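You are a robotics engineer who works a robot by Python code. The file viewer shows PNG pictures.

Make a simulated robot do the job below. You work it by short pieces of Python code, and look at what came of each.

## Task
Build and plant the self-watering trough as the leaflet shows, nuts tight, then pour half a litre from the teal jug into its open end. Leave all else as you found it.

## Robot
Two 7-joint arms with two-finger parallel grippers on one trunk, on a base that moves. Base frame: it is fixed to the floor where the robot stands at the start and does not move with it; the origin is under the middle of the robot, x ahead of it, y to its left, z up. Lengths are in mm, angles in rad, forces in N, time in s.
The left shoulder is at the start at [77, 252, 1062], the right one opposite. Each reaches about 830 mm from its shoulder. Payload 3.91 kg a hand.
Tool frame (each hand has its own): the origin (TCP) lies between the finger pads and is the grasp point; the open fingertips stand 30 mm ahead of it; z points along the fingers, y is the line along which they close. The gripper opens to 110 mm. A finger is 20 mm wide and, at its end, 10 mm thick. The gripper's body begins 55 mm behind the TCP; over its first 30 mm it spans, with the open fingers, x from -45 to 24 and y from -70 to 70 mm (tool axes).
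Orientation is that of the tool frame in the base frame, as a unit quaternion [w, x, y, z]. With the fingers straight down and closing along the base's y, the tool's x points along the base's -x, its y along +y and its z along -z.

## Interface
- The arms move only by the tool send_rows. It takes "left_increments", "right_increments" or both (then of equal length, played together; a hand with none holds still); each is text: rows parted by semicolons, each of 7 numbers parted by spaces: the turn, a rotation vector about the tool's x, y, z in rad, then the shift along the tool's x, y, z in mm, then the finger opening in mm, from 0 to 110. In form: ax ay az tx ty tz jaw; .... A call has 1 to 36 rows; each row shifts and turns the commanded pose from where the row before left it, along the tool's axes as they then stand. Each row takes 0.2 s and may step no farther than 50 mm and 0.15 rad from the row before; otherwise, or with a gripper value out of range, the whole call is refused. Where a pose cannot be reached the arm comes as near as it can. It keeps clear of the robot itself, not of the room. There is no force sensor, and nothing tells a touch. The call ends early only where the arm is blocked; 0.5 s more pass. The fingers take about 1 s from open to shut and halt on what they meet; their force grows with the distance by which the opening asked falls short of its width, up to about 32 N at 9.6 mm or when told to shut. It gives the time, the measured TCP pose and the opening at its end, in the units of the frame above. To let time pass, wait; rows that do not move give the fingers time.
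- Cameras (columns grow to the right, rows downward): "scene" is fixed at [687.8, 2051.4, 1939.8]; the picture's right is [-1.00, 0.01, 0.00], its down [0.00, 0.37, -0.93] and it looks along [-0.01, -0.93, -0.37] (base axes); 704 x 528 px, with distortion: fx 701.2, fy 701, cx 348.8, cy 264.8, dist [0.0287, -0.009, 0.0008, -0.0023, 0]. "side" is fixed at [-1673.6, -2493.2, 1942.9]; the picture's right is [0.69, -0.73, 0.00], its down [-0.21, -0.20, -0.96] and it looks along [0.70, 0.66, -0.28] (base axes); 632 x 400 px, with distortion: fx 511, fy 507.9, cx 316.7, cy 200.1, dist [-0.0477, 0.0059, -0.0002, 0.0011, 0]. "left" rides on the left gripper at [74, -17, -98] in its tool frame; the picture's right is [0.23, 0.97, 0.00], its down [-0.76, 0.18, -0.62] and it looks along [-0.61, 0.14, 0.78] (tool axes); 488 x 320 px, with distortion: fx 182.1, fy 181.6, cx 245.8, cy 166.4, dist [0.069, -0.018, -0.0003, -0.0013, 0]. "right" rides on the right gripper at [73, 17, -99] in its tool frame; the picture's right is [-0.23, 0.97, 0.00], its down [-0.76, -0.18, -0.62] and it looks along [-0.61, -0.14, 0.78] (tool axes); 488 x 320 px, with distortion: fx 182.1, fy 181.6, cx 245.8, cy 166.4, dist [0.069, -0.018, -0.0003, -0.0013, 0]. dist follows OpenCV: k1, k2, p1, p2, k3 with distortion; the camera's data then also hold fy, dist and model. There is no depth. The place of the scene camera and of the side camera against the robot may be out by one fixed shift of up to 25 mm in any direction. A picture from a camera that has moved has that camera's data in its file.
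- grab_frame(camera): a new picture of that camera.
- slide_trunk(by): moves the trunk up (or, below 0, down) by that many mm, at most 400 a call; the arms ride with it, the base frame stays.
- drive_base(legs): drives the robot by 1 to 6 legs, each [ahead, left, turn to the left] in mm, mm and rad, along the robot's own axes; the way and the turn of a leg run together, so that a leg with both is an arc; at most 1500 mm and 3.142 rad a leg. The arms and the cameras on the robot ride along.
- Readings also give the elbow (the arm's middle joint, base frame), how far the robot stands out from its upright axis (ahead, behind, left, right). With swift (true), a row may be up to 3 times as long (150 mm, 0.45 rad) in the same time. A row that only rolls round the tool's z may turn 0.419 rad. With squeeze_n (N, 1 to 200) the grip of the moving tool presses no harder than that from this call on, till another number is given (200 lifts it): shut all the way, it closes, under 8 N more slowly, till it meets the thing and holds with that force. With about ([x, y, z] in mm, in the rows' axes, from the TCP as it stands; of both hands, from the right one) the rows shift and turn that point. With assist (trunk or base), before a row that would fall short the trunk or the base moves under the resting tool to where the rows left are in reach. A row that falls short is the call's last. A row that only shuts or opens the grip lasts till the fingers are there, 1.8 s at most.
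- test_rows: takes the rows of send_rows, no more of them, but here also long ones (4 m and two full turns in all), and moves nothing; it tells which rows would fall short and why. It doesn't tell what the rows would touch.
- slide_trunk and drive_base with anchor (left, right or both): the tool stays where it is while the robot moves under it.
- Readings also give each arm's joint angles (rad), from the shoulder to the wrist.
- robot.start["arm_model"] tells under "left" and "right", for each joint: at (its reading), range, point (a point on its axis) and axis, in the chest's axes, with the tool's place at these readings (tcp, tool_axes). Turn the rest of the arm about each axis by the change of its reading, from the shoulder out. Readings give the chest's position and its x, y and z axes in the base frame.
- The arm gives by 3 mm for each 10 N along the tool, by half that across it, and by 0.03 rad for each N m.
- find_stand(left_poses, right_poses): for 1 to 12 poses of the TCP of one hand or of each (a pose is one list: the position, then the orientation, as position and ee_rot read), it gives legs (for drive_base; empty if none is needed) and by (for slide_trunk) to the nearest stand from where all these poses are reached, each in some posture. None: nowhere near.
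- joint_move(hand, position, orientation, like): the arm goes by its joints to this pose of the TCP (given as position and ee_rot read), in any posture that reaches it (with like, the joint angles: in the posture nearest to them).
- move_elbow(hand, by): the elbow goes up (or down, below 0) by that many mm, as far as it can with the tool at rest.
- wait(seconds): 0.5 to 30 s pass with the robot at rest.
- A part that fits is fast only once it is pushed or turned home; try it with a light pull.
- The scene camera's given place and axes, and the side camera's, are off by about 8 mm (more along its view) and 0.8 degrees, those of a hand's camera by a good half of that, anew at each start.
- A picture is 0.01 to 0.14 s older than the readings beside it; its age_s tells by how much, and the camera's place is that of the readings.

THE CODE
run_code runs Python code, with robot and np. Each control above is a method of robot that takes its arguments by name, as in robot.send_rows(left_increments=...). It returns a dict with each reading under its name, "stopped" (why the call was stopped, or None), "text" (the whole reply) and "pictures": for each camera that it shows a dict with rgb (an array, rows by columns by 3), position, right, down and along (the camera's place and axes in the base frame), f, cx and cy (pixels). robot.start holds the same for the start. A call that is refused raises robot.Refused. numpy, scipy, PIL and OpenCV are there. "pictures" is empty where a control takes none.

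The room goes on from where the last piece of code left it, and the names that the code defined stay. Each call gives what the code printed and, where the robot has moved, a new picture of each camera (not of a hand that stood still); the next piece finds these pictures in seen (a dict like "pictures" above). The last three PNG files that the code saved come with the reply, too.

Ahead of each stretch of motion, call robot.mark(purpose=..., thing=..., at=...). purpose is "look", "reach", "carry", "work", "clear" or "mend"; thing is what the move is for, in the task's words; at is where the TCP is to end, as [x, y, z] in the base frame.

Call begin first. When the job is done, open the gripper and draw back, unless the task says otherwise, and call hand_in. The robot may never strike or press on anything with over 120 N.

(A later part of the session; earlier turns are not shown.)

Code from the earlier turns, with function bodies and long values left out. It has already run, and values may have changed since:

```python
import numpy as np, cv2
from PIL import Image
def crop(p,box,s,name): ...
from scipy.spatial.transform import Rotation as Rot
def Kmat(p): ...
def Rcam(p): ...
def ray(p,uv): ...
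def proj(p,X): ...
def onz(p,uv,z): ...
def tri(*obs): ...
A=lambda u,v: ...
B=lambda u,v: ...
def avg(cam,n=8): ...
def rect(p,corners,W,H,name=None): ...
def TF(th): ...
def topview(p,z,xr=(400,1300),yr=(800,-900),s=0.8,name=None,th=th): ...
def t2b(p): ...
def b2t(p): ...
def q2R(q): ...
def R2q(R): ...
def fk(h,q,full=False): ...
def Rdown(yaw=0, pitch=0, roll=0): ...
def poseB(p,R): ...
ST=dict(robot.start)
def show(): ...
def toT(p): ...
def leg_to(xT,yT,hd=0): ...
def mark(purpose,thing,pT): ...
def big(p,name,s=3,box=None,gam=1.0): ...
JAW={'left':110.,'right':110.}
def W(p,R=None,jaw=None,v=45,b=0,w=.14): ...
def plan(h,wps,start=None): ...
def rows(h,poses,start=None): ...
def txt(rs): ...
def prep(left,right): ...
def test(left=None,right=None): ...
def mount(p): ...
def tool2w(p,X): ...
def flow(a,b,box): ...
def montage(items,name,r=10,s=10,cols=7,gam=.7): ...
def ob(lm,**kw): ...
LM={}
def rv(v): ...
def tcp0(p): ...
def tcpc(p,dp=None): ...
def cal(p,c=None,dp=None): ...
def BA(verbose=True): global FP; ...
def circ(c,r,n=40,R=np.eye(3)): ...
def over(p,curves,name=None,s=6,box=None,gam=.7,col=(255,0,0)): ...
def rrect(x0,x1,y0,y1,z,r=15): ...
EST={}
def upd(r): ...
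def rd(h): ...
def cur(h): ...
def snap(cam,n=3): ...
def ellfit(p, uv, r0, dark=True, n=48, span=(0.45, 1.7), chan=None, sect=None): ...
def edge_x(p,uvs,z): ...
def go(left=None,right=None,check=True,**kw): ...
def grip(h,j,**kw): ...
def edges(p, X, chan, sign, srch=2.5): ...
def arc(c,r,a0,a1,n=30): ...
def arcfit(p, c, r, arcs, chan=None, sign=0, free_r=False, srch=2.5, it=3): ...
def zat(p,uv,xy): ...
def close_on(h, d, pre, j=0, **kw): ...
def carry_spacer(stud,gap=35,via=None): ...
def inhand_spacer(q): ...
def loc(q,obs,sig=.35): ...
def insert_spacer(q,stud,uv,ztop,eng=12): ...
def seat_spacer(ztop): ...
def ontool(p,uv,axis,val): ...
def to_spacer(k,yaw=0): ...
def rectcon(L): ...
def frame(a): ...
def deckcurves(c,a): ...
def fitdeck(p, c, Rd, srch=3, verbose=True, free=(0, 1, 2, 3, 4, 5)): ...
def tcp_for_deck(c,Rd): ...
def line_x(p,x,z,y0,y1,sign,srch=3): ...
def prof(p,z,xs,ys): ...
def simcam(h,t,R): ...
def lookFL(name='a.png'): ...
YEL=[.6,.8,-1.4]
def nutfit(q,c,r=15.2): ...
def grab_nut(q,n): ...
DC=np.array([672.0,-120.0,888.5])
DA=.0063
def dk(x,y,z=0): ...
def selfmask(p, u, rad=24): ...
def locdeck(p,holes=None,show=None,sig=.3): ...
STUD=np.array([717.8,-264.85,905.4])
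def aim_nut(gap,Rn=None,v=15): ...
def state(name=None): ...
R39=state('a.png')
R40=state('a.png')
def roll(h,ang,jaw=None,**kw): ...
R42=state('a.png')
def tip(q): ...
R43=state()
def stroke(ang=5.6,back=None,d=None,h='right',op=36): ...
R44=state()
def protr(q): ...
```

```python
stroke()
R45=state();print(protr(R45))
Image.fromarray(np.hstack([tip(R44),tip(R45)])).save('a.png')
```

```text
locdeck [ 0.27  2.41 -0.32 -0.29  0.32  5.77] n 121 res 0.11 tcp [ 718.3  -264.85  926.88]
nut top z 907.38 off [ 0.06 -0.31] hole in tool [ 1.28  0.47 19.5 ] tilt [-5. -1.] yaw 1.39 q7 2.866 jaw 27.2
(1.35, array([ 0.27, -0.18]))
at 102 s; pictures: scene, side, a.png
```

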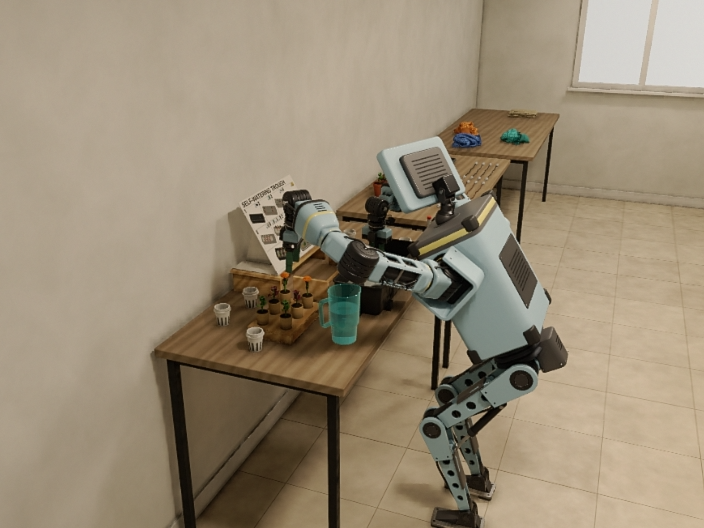

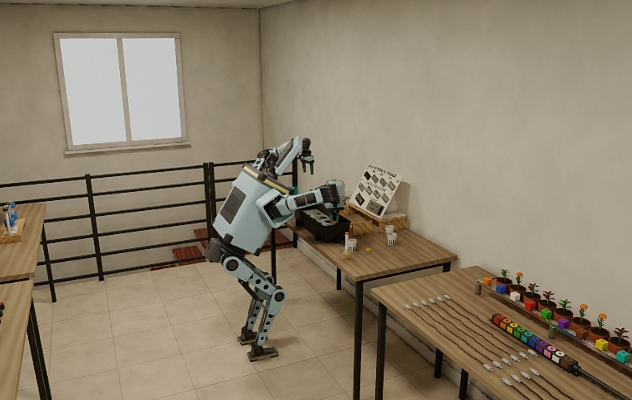

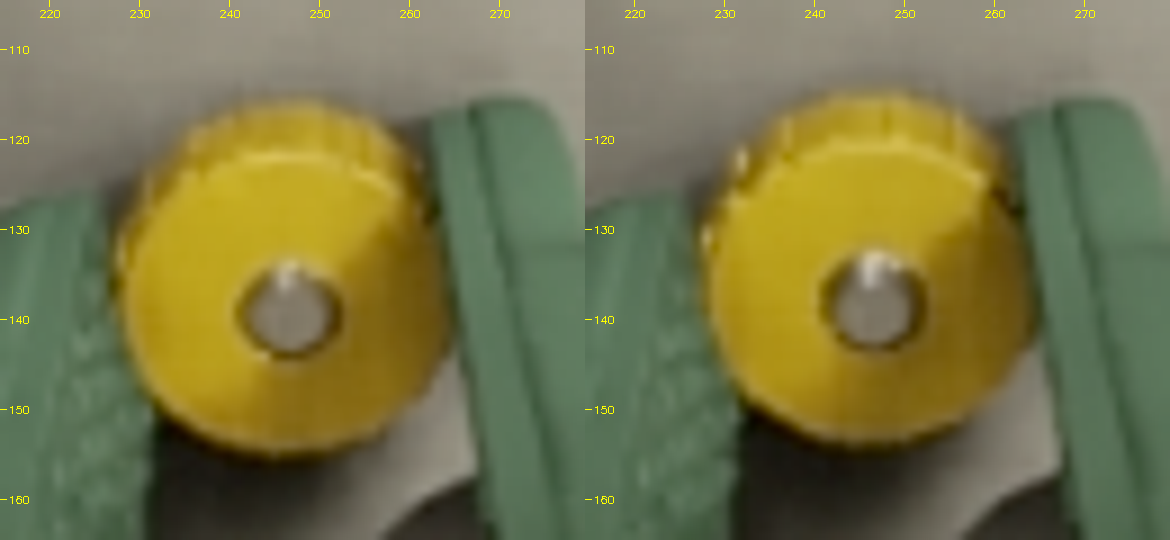

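```python
stroke(d=[0,0,-3])
R46=state();print(protr(R46))
Image.fromarray(np.hstack([tip(R45),tip(R46)])).save('a.png')
```

```text
locdeck [ 0.35  2.11  0.1  -0.49  0.02 10.29] n 119 res 0.2 tcp [ 718.25 -263.85  923.74]
nut top z 904.24 off [0.07 0.67] hole in tool [ 0.78  0.05 19.5 ] tilt [-2. -1.] yaw 1.413 q7 2.857 jaw 27.9
(2.03, array([-0.01, -0.69]))
at 109 s; pictures: scene, right, side, a.png
```

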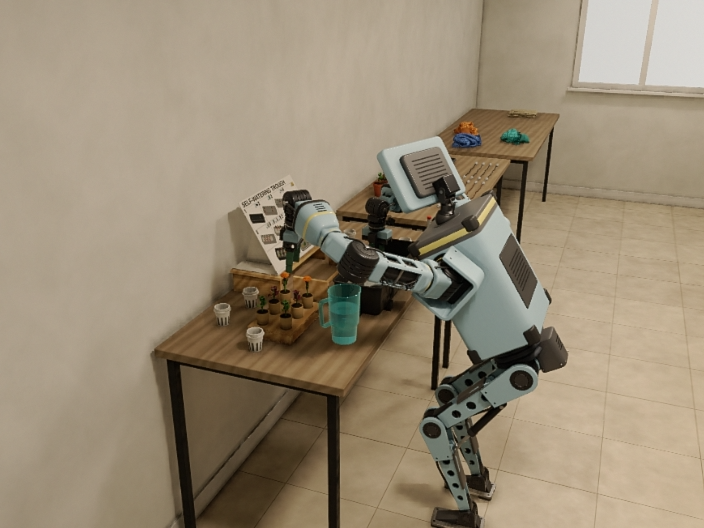

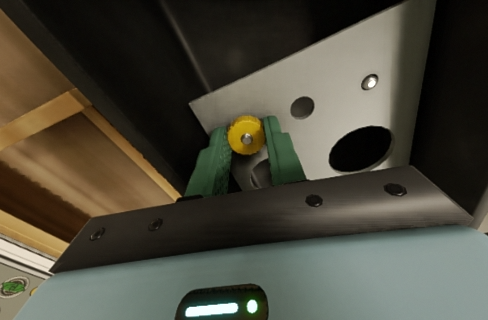

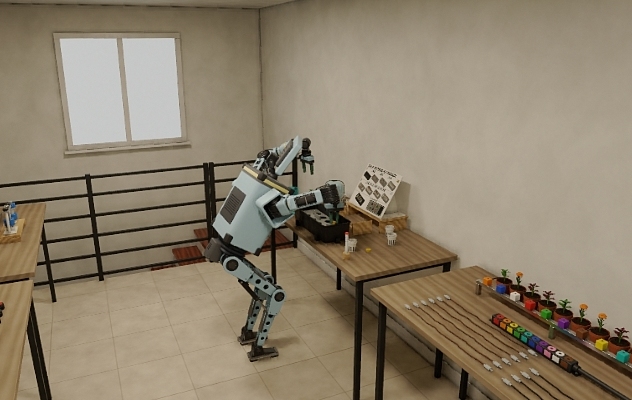

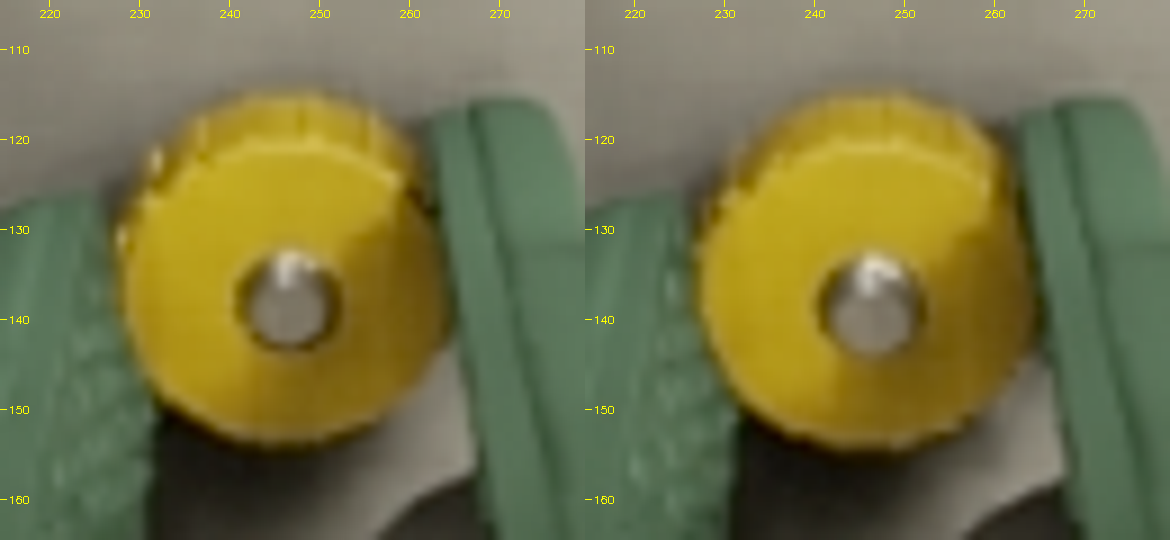

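```python
print(Rot.from_matrix(tcp0(R45)[1]@tcp0(R44)[1].T).as_rotvec()*1000,Rot.from_matrix(tcp0(R46)[1]@tcp0(R44)[1].T).as_rotvec()*1000)
stroke(1.44)
R47=state();print(protr(R47),Rot.from_matrix(tcp0(R47)[1]@tcp0(R44)[1].T).as_rotvec()*1000)
def polar(q):
    c=cal(q); z=903.3; n0=np.array([*STUD[:2],z]); cam=c['position']; a=np.degrees(np.arctan2(*(n0-cam)[1::-1]))
    o=arcfit(q,n0,14.7,[(a-55,a+55)],YEL,0,False,srch=3.5)[0]
    A=np.radians(np.linspace(a+90,a+270,900)); Z=np.linspace(2,-9,110)
    X=np.array([[o[0]+15*np.cos(t),o[1]+15*np.sin(t),z+dz] for dz in Z for t in A]); u=proj(c,X).reshape(110,900,2).astype(np.float32)
    return cv2.remap(q['rgb'],u[...,0],u[...,1],cv2.INTER_CUBIC)
Image.fromarray(np.vstack([polar(q) for q in(R44,R45,R46,R47)])).save('b.png')
Image.fromarray(np.hstack([tip(R46),tip(R47)])).save('a.png')
```

```text
[ 1.91  3.12 -0.81] [ 1.96  0.87 17.64]
locdeck [ 0.36  1.46  0.25 -0.53  0.03 11.82] n 121 res 0.2 tcp [ 718.16 -264.15  923.87]
nut top z 904.37 off [-0.02  0.37] hole in tool [ 0.37  0.04 19.5 ] tilt [-3. -2.] yaw 1.416 q7 2.861 jaw 28.0
(2.57, array([-0.09, -0.66])) [ 1.54  1.21 18.7 ]
at 113 s; pictures: scene, side, b.png, a.png
```

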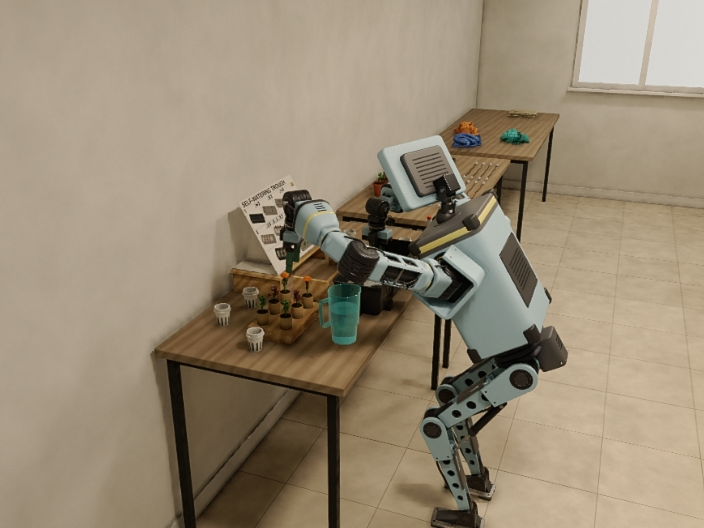

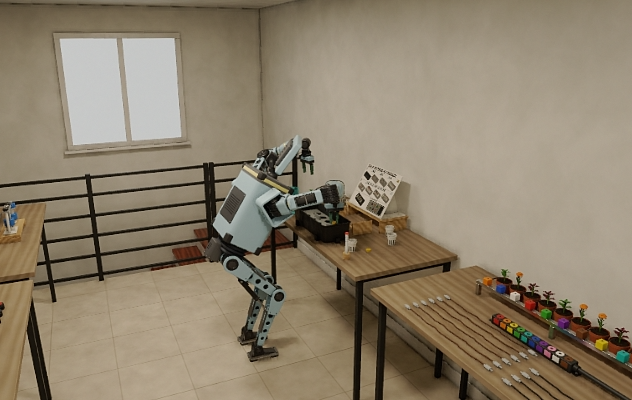

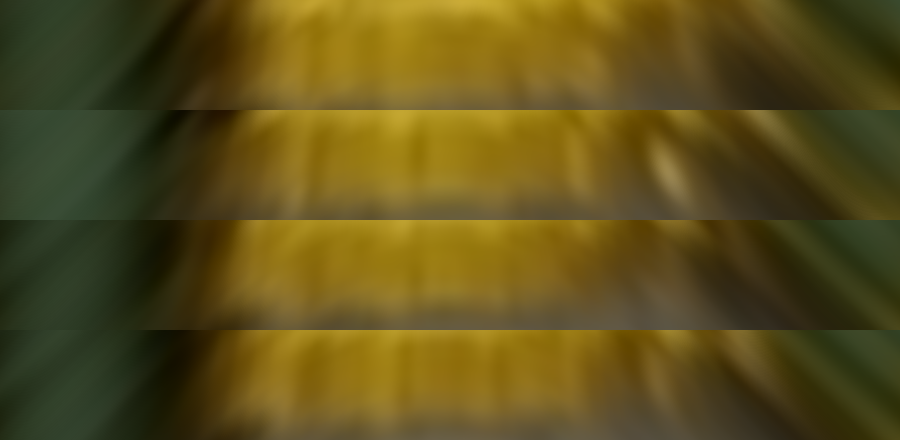

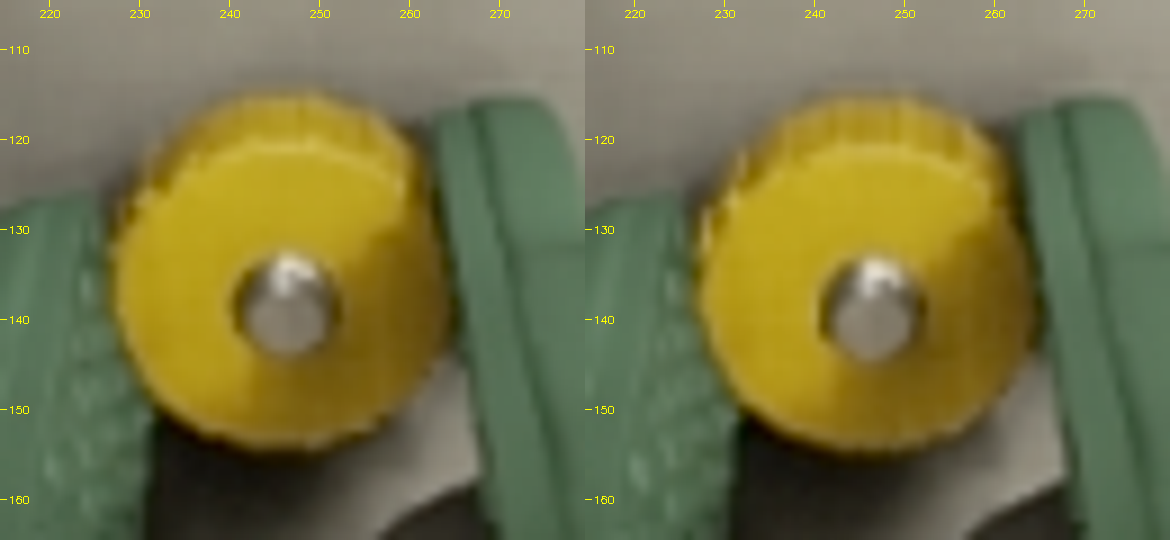

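```python
mark('clear','nut',cur('right')[0]+[0,0,77])
grip('right',36)
p=cur('right')[0]; n=LM['n2']
wr=[W([p[0],p[1],1000],Rdown(-4.6),b=25,w=.147),W([n[0],n[1],1000],Rdown(-3.3),jaw=48,b=50,w=.147),W([n[0],n[1],880],Rdown(-2.75),v=35,w=.147)]
mark('reach','nut',[n[0],n[1],853])
go(right=wr);show()
R48=snap('right',4)
print(nutfit(R48,n))
over(R48,[circ(n,4.4),circ(n,15)],'a.png',3.2,(0,0,488,230))
```

```text
right jaw 35.8 [ 719.7 -266.   922.3]
right 15 rows at [ 763.  -605.5  879.6] err [-7.9 -3.7 -0.4] rot [  4.  -0. -21.] jaw 48.0 t 117.6
left [ 796.   310.5 1108.6] z [ 0.1   0.02 -0.99] y [-0.2   0.98 -0.  ] jaw 80.0 q [2.728, 0.904, -1.745, 1.484, 1.845, -1.824, 0.78] elb [ 525.  447. 1192.]
right [ 763.  -605.5  879.6] z [ 0.  0. -1.] y [ 0.36 -0.93 -0.  ] jaw 48.0 q [2.374, 1.299, -1.871, 1.428, -1.494, 1.513, -0.246] elb [ 453. -615. 1087.]
base [259.5 -53.2   0. ] 0.009 chest [ 318.  -49. 1077.] t 117.6
((array([ 772.48, -601.51,  833.72]), np.float64(14.565332633002141), 0.38), (array([ 771.43, -601.59,  833.72]), np.float64(4.479509876021281), 0.08))
at 118 s; pictures: scene, right, side, a.png
```

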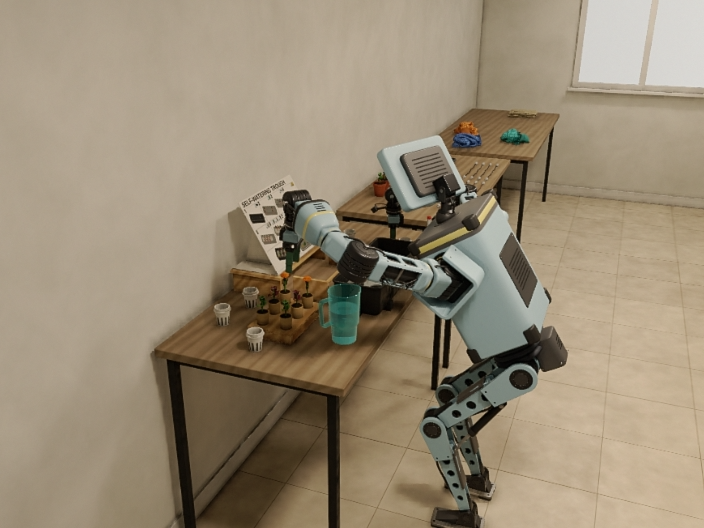

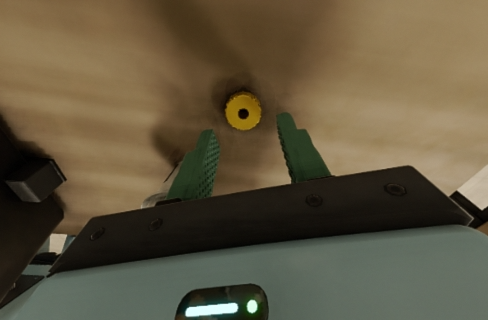

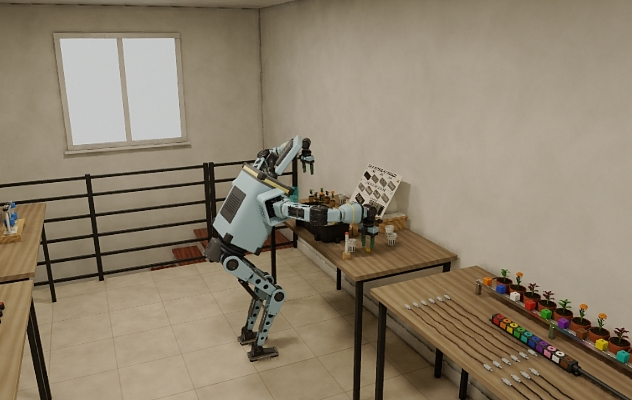

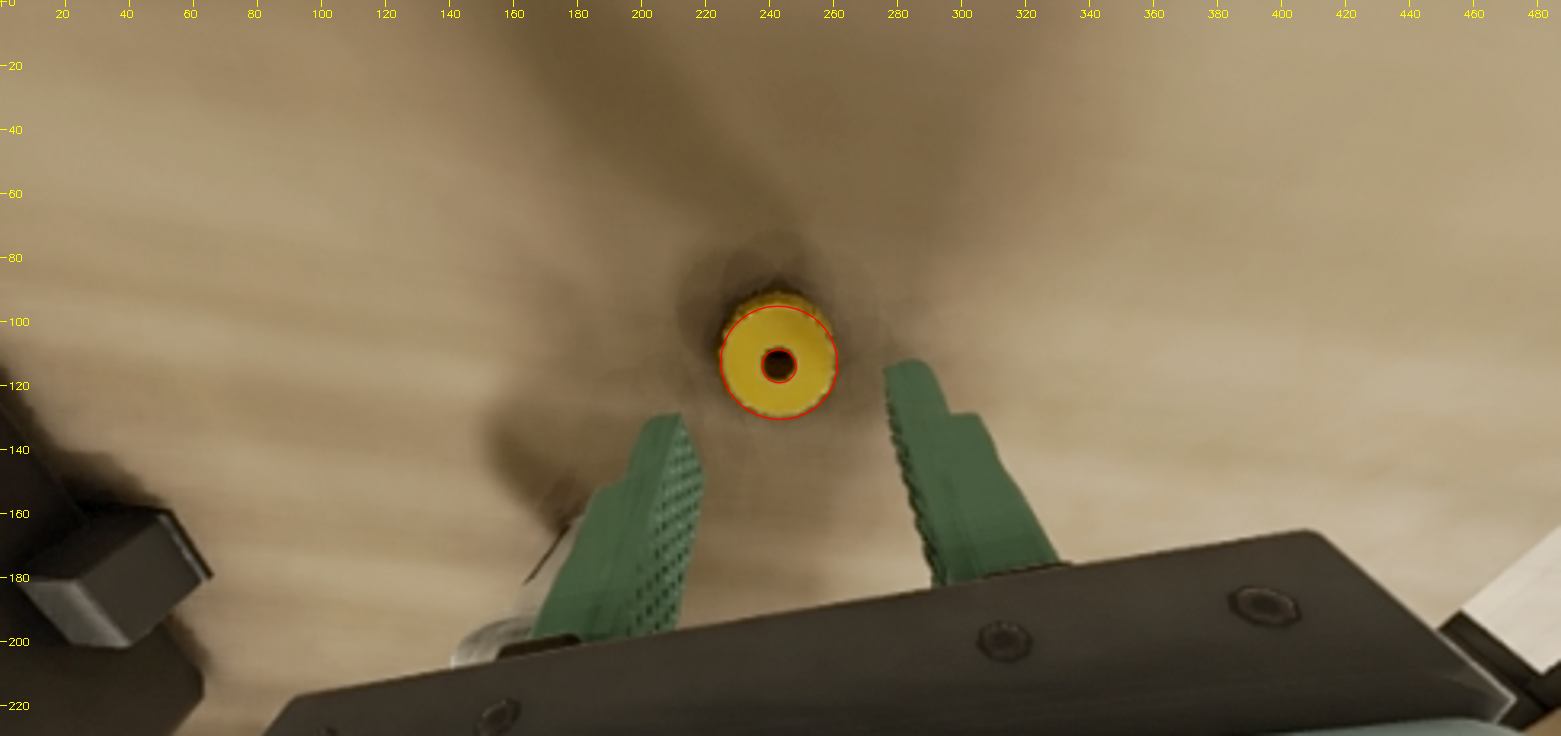

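```python
EST['right']=tcpc(R48)
go(right=[W([771.4,-601.6,868],v=20,b=3),W([771.4,-601.6,854],jaw=38,v=14)])
R49=snap('right',3); t,R=tcpc(R49); h=arcfit(R49,[771.4,-601.6,833.7],4.4,[(0,350)],[1,1,0],0,True,srch=3); dn=R.T@(h[0]-t); print(h,dn)
big(R49,'a.png',10,(205,105,290,175),.7)
```

```text
right 2 rows at [ 773.  -602.1  854.4] err [ 1.6 -0.5  0.4] rot  jaw 37.8 t 118.5
(array([ 770.94, -602.43,  833.7 ]), np.float64(4.4990450179093), 0.08) [-1.16  0.34 20.68]
at 118 s; pictures: scene, right, side, a.png
```

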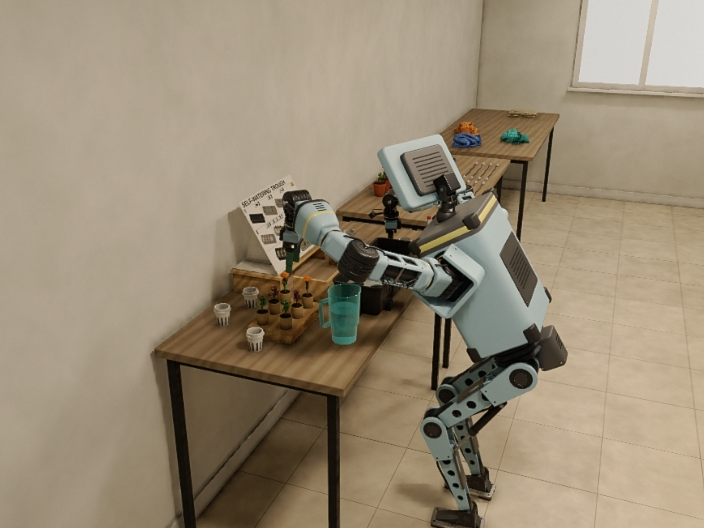

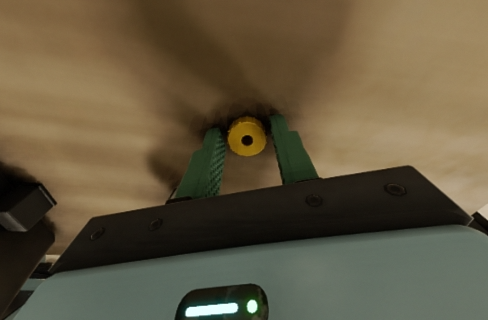

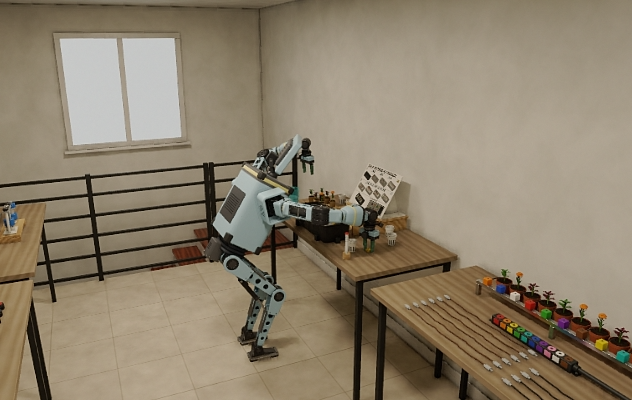

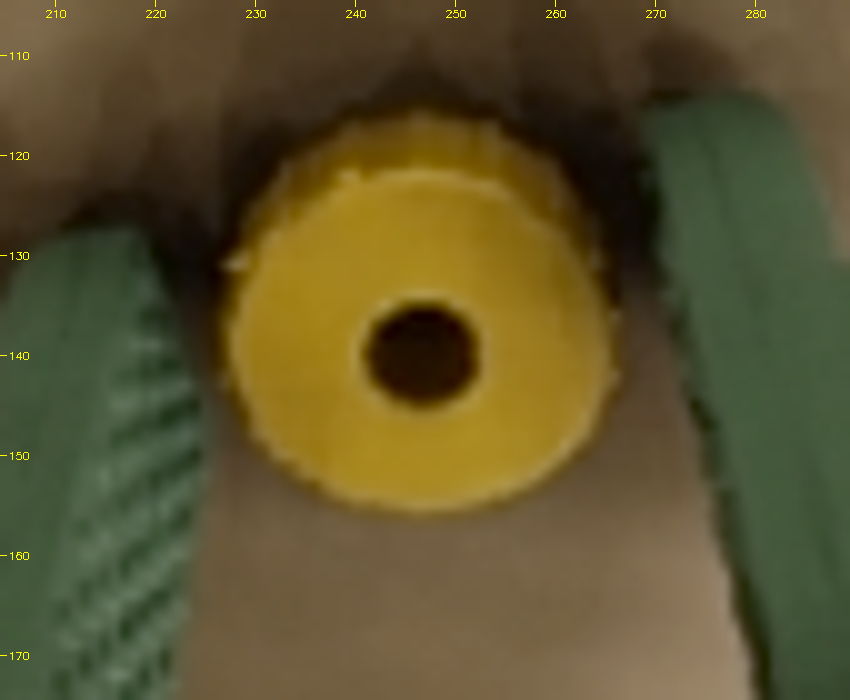

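```python
t,R=cur('right'); close_on('right',R@[-1.0,.2,.5],35)
R50=snap('right',3); t,R=tcpc(R50)
s=np.array([629,24.5,905.4])
wr=[W([t[0],t[1],1000],Rdown(-2.25),b=45,w=.147),W([690,-250,1005],Rdown(-.7),b=60,w=.147),W([s[0],s[1],1000],Rdown(.85),b=25,w=.147),W([s[0],s[1],975],Rdown(1.1),v=25,w=.147)]
mark('carry','nut',[s[0],s[1],937]); go(right=wr); show()
R51=snap('right',5)
over(R51,deckcurves(DC,DA),'a.png',3.2,(0,0,488,230),.6)
big(R51,'b.png',10,(205,85,290,175),.7)
```

```text
right jaw 27.0 [ 772.  -601.5  853.8]
right 27 rows at [630.4  24.  973.8] err [ 1.4 -0.5 -1.2] rot [-8.  0. -2.] jaw 27.0 t 125.0
left [ 795.8  310.5 1108.6] z [ 0.1   0.02 -0.99] y [-0.2   0.98 -0.  ] jaw 80.0 q [2.712, 0.909, -1.752, 1.496, 1.841, -1.808, 0.782] elb [ 523.  449. 1192.]
right [630.4  24.  973.8] z [-0.   -0.01 -1.  ] y [-0.89  0.46 -0.  ] jaw 27.0 q [2.339, 0.033, -1.491, 1.78, -1.342, 1.614, -2.475] elb [ 663. -281. 1144.]
base [259.5 -53.2   0. ] 0.009 chest [ 317.  -48. 1082.] t 125.0
at 125 s; pictures: scene, right, side, a.png, b.png
```

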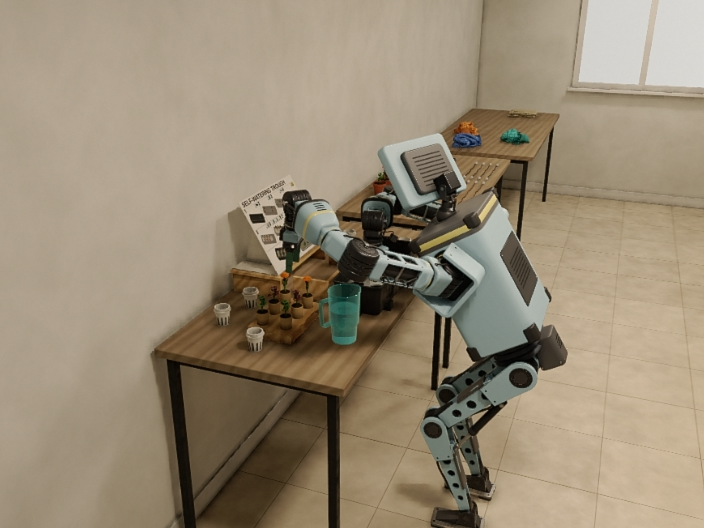

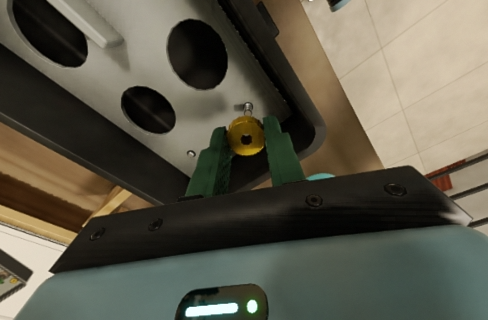

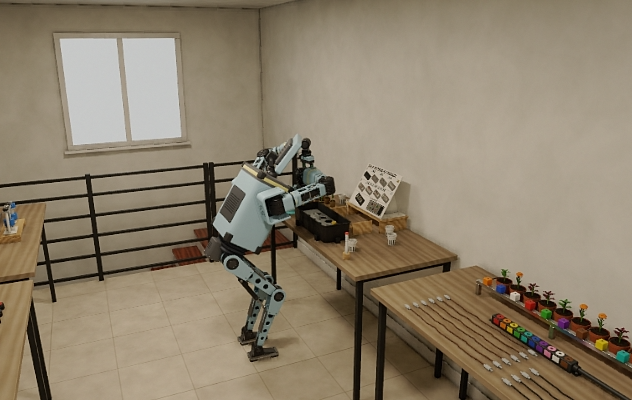

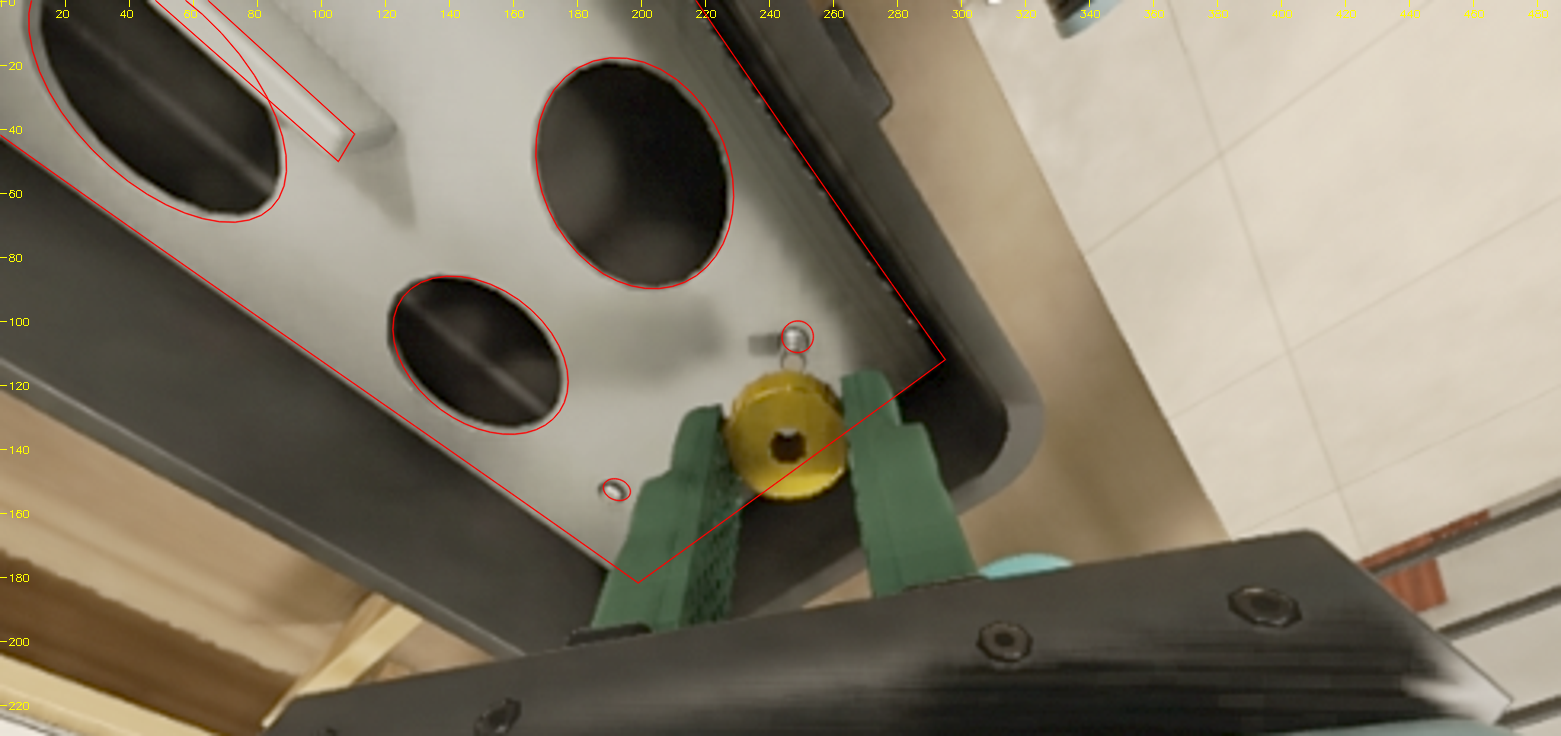

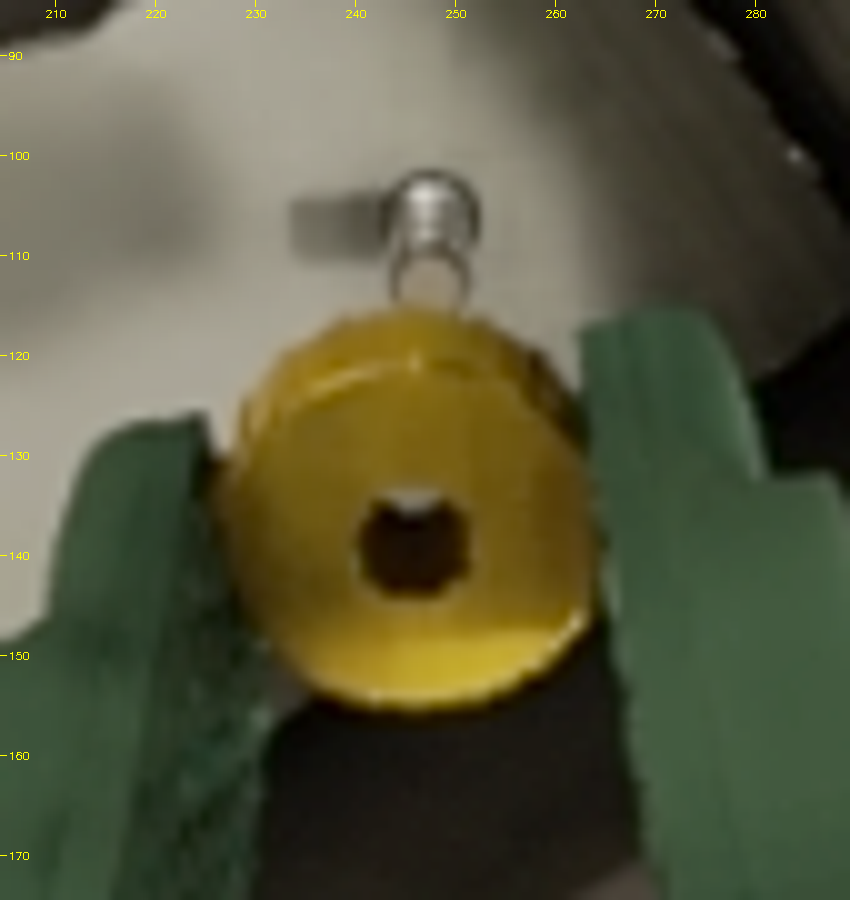

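```python
DA=.003; DC=np.array([672.6,-120,888.5])
t,R=locdeck(R51,holes=[(-38,85,26),(38,85,26)]); q=cal(R51)
tp=onz(q,(247.3,112.9),905.4); print('base',onz(q,(247.6,106),888.5),'tip',tp,'model',dk(-44.85,144.4))
h=arcfit(R51,t+R@[0,0,20],4.4,[(-30,170)],[1,1,0],0,False,srch=2.5)[0]; o=arcfit(R51,t+R@[0,0,20],14.7,[(10,115)],YEL,0,False,srch=2.5)[0]; print(R.T@(h-t),R.T@(o-t))
STUD=tp; NUT=np.array([.1,.2,20.])
_locdeck=locdeck
def locdeck(p,holes=None,**k): return _locdeck(p,holes or CURH,**k)
CURH=[(-38,85,26),(38,85,26)]
mark('work','nut',STUD+[0,0,17])
R52=aim_nut(3,Rdown(1.1))
big(R52,'b.png',10,(205,85,290,175),.7)
```

```text
locdeck [-0.69  0.48 -0.52  0.    0.13  7.19] n 72 res 0.1 tcp [628.98  24.55 973.18]
base [626.95  24.18 888.5 ] tip [627.44  24.24 905.4 ] model [627.32  24.26 888.5 ]
[-0.06 -0.13 20.  ] [ 0.    0.16 20.  ]
right 3 rows at [628.6  25.9 942.2] err [0.9 1.6 0.3] rot [ 3. -0. -4.] jaw 27.0 t 126.0
locdeck [-1.46 -0.34  0.07  0.13  0.22  8.3 ] n 69 res 0.19 tcp [627.09  25.49 941.38]
nut-stud [-0.6   1.3  15.98] seen [-0.24  1.35 15.98] tilt [-1.  3.]
at 126 s; pictures: scene, right, side, b.png
```

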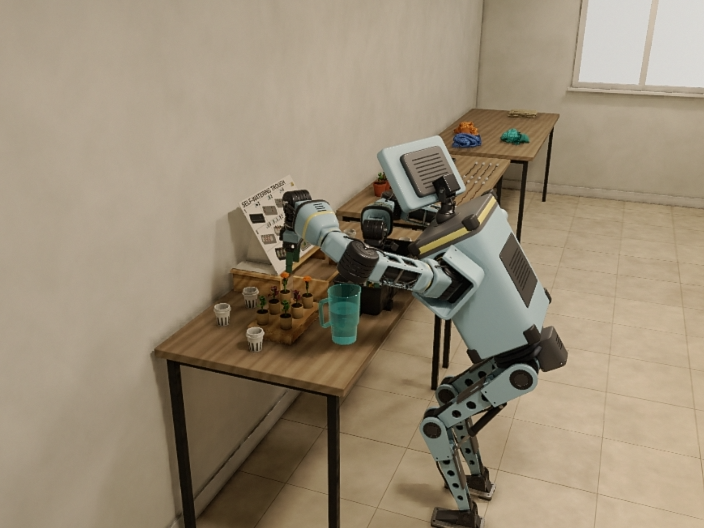

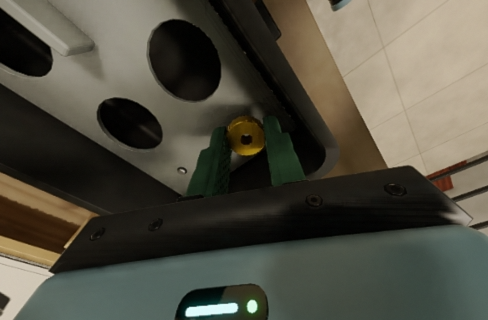

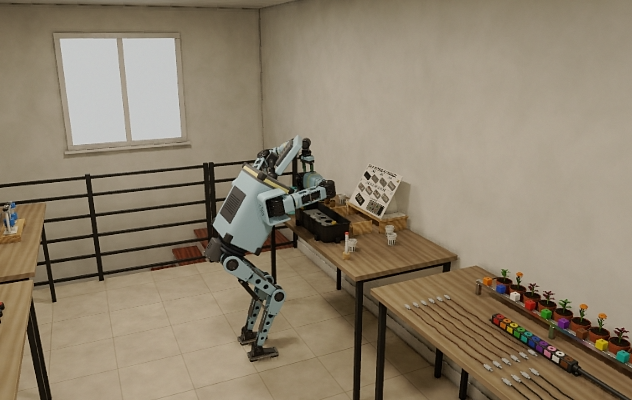

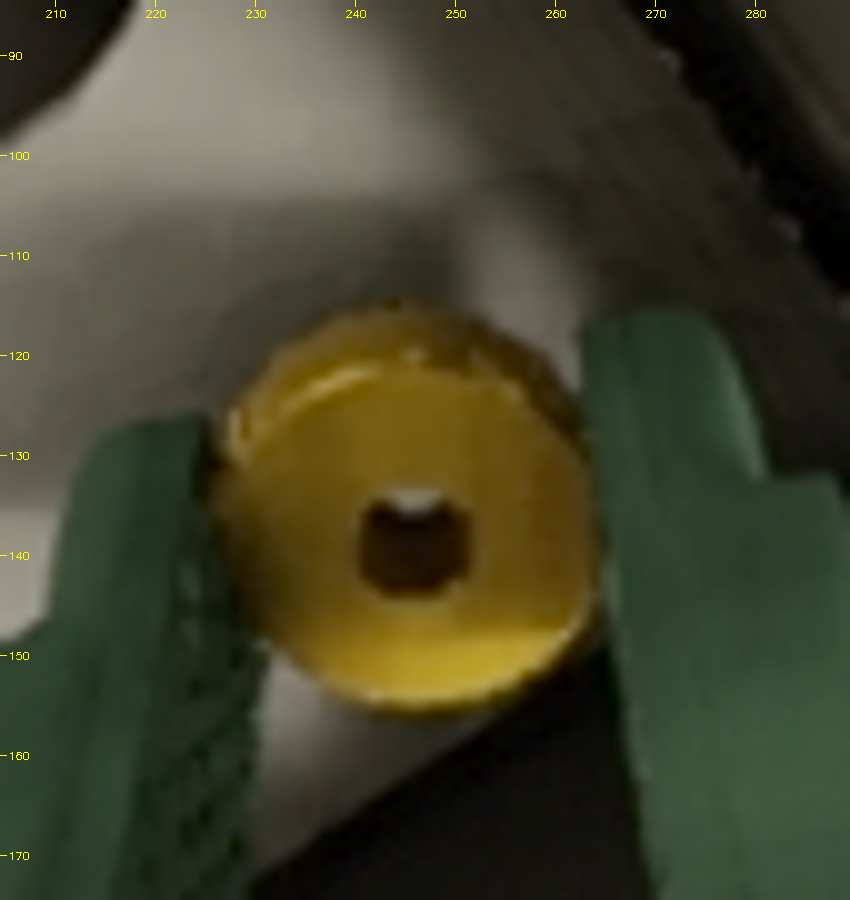

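```python
t,R=cur('right')
go(right=[W(t+[.4,-1.3,-1],v=4),W(t+[.4,-1.3,-7.5],v=4)])
R53=state('a.png')
```

```text
right 3 rows at [628.8  23.8 934.9] err [ 1.3 -0.4  1. ] rot  jaw 27.0 t 127.1
locdeck [-0.82 -0.18 -0.8   0.22  0.37  7.07] n 73 res 0.19 tcp [628.1   24.72 934.44]
nut top z 914.44 off [0.4 0.6] hole in tool [ 0.23 -0.07 20.  ] tilt [-2.  6.] yaw 1.103 q7 -2.452 jaw 27.0
at 127 s; pictures: scene, right, side, a.png
```

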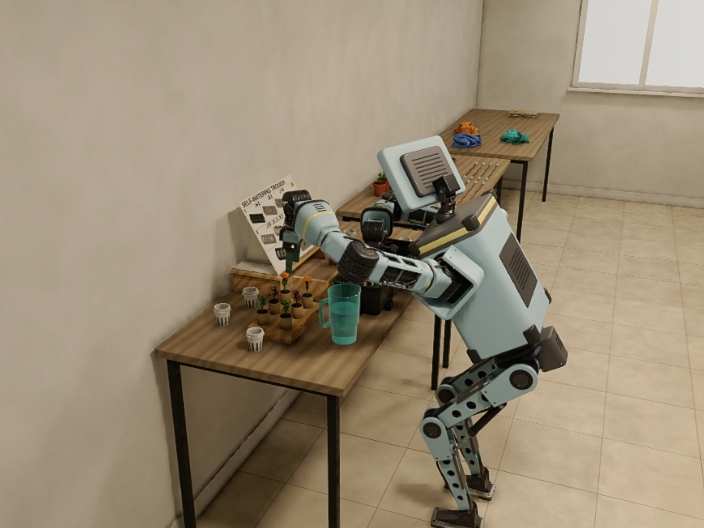

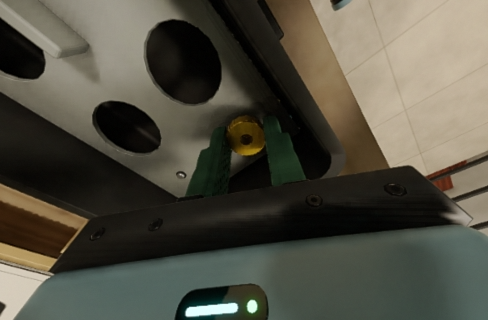

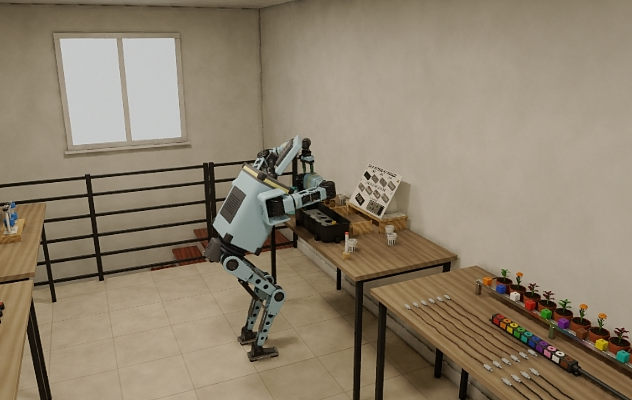

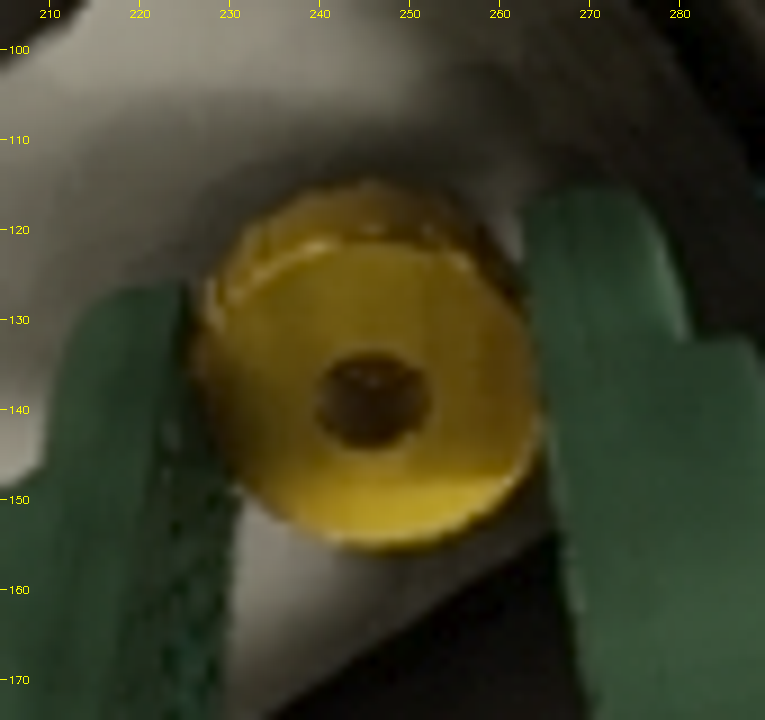

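```python
t,R=cur('right')
go(right=[W(t+[-.3,-.4,-8.5],v=4.5)])
R54=state();print(protr(R54))
roll('right',5.3)
R55=state();print(protr(R55));show()
Image.fromarray(np.hstack([tip(R54),tip(R55)])).save('a.png')
```

```text
right 2 rows at [628.5  25.6 927.9] err [0.7 1.3 2. ] rot  jaw 27.0 t 127.7
locdeck [ 0.34  0.12 -0.58  0.17  0.33  7.34] n 70 res 0.19 tcp [627.93  25.32 926.85]
nut top z 906.85 off [0.22 1.21] hole in tool [-0.04 -0.44 20.  ] tilt [-2.  7.] yaw 1.104 q7 -2.45 jaw 27.0
(-3.98, array([0.84, 2.49]))
locdeck [-1.45  1.47 -0.22  0.01  0.39 11.95] n 71 res 0.11 tcp [627.17  25.42 925.87]
nut top z 905.87 off [-0.46  1.05] hole in tool [ 2.13  0.55 19.99] tilt [-3.  3.] yaw 2.085 q7 2.677 jaw 27.0
(-2.84, array([-0.86,  2.46]))
left [ 795.8  310.8 1108.5] z [ 0.1   0.01 -0.99] y [-0.2   0.98 -0.01] jaw 80.0 q [2.73, 0.902, -1.742, 1.482, 1.845, -1.827, 0.78] elb [ 525.  445. 1190.]
right [627.2  25.4 925.9] z [-0.  0. -1.] y [-0.87 -0.49  0.  ] jaw 27.0 q [2.744, -0.047, -1.955, 1.82, -1.005, 1.086, 2.677] elb [ 611. -257. 1242.]
base [259.5 -53.2   0. ] 0.009 chest [ 318.  -49. 1075.] t 130.9
at 131 s; pictures: scene, right, side, a.png
```

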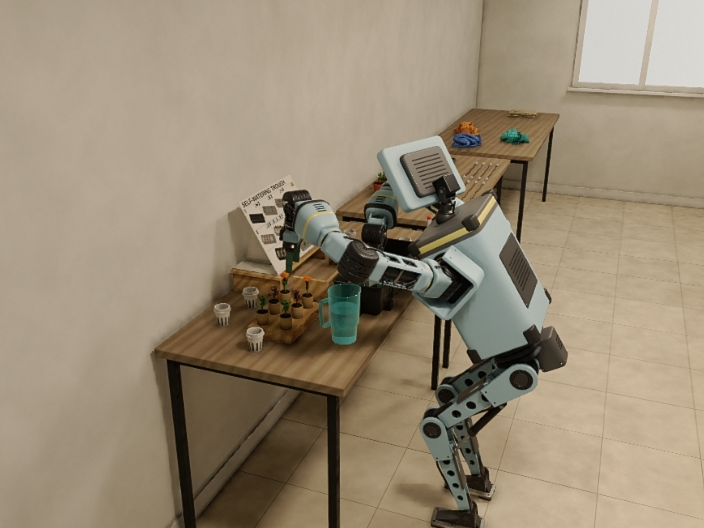

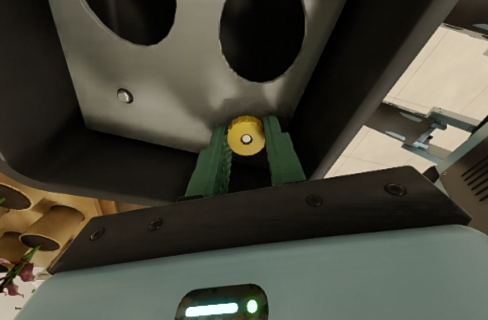

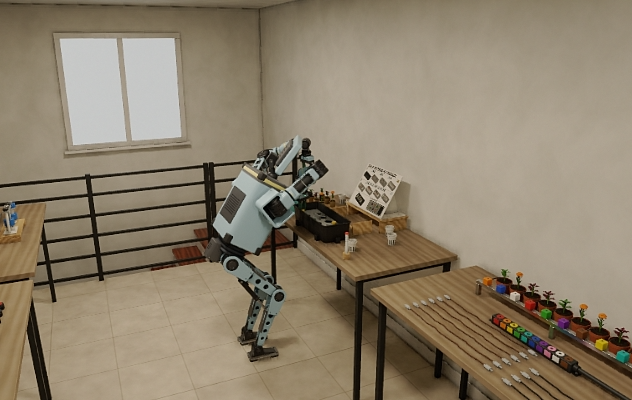

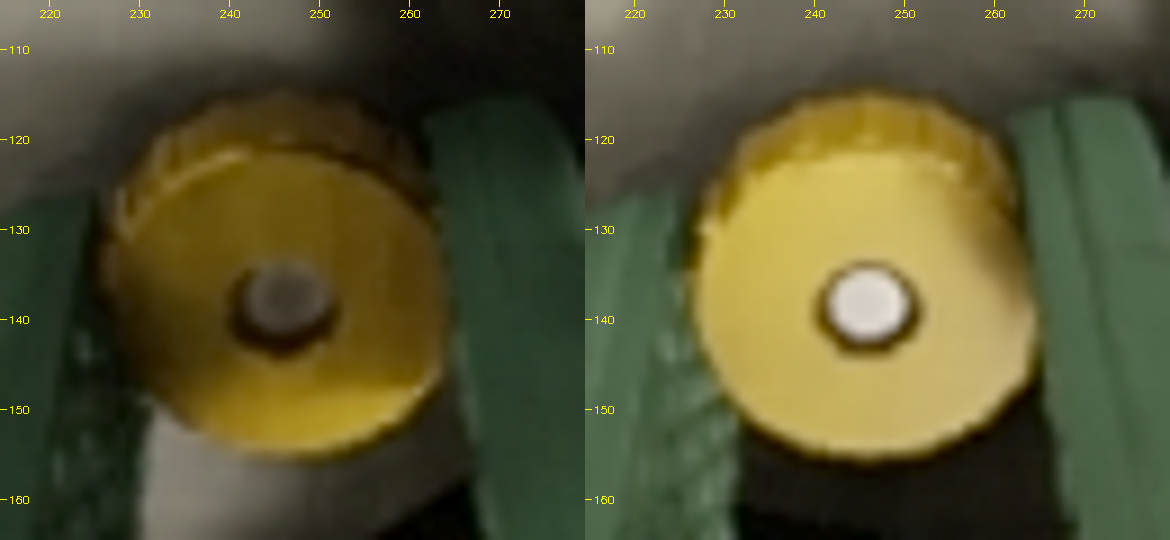

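```python
ref=tcp0(R55)[1]; Q=[R55]
for i in range(3):
    stroke(5.6,d=[0,0,-2] if i==2 else None)
    q=state(); Q.append(q); lag=Rot.from_matrix(tcp0(q)[1]@ref.T).as_rotvec()[2]*1000; print('  protr',protr(q),'lag',round(lag,1))
    if lag>12 or ST['stopped'] or ST['right_opening']<24: break
Image.fromarray(np.hstack([tip(q) for q in Q[-3:]])).save('a.png')
```

```text
locdeck [-1.1   1.44 -0.13 -0.15  0.39 10.56] n 73 res 0.11 tcp [627.71  24.35 925.  ]
nut top z 905.0 off [ 0.15 -0.06] hole in tool [ 0.05 -0.74 20.  ] tilt [0. 1.] yaw 2.084 q7 2.684 jaw 27.8
  protr (-1.52, array([-0.69,  1.71])) lag 1.2
locdeck [-0.67  1.4  -0.1  -0.16  0.31  9.92] n 74 res 0.1 tcp [627.75  24.45 924.73]
nut top z 904.73 off [0.14 0.05] hole in tool [ 0.32 -0.27 20.  ] tilt [-2.  2.] yaw 2.087 q7 2.695 jaw 27.6
  protr (-0.4, array([-0.52,  0.9 ])) lag 4.4
locdeck [-1.14  0.73  0.08 -0.15  4.08 10.81] n 71 res 0.11 tcp [627.85  24.69 923.81]
nut top z 903.81 off [0.22 0.31] hole in tool [-0.07  0.15 20.  ] tilt [-3.  2.] yaw 2.085 q7 2.705 jaw 27.2
  protr (1.42, array([-0.25,  0.2 ])) lag 1.8
at 153 s; pictures: scene, side, a.png
```

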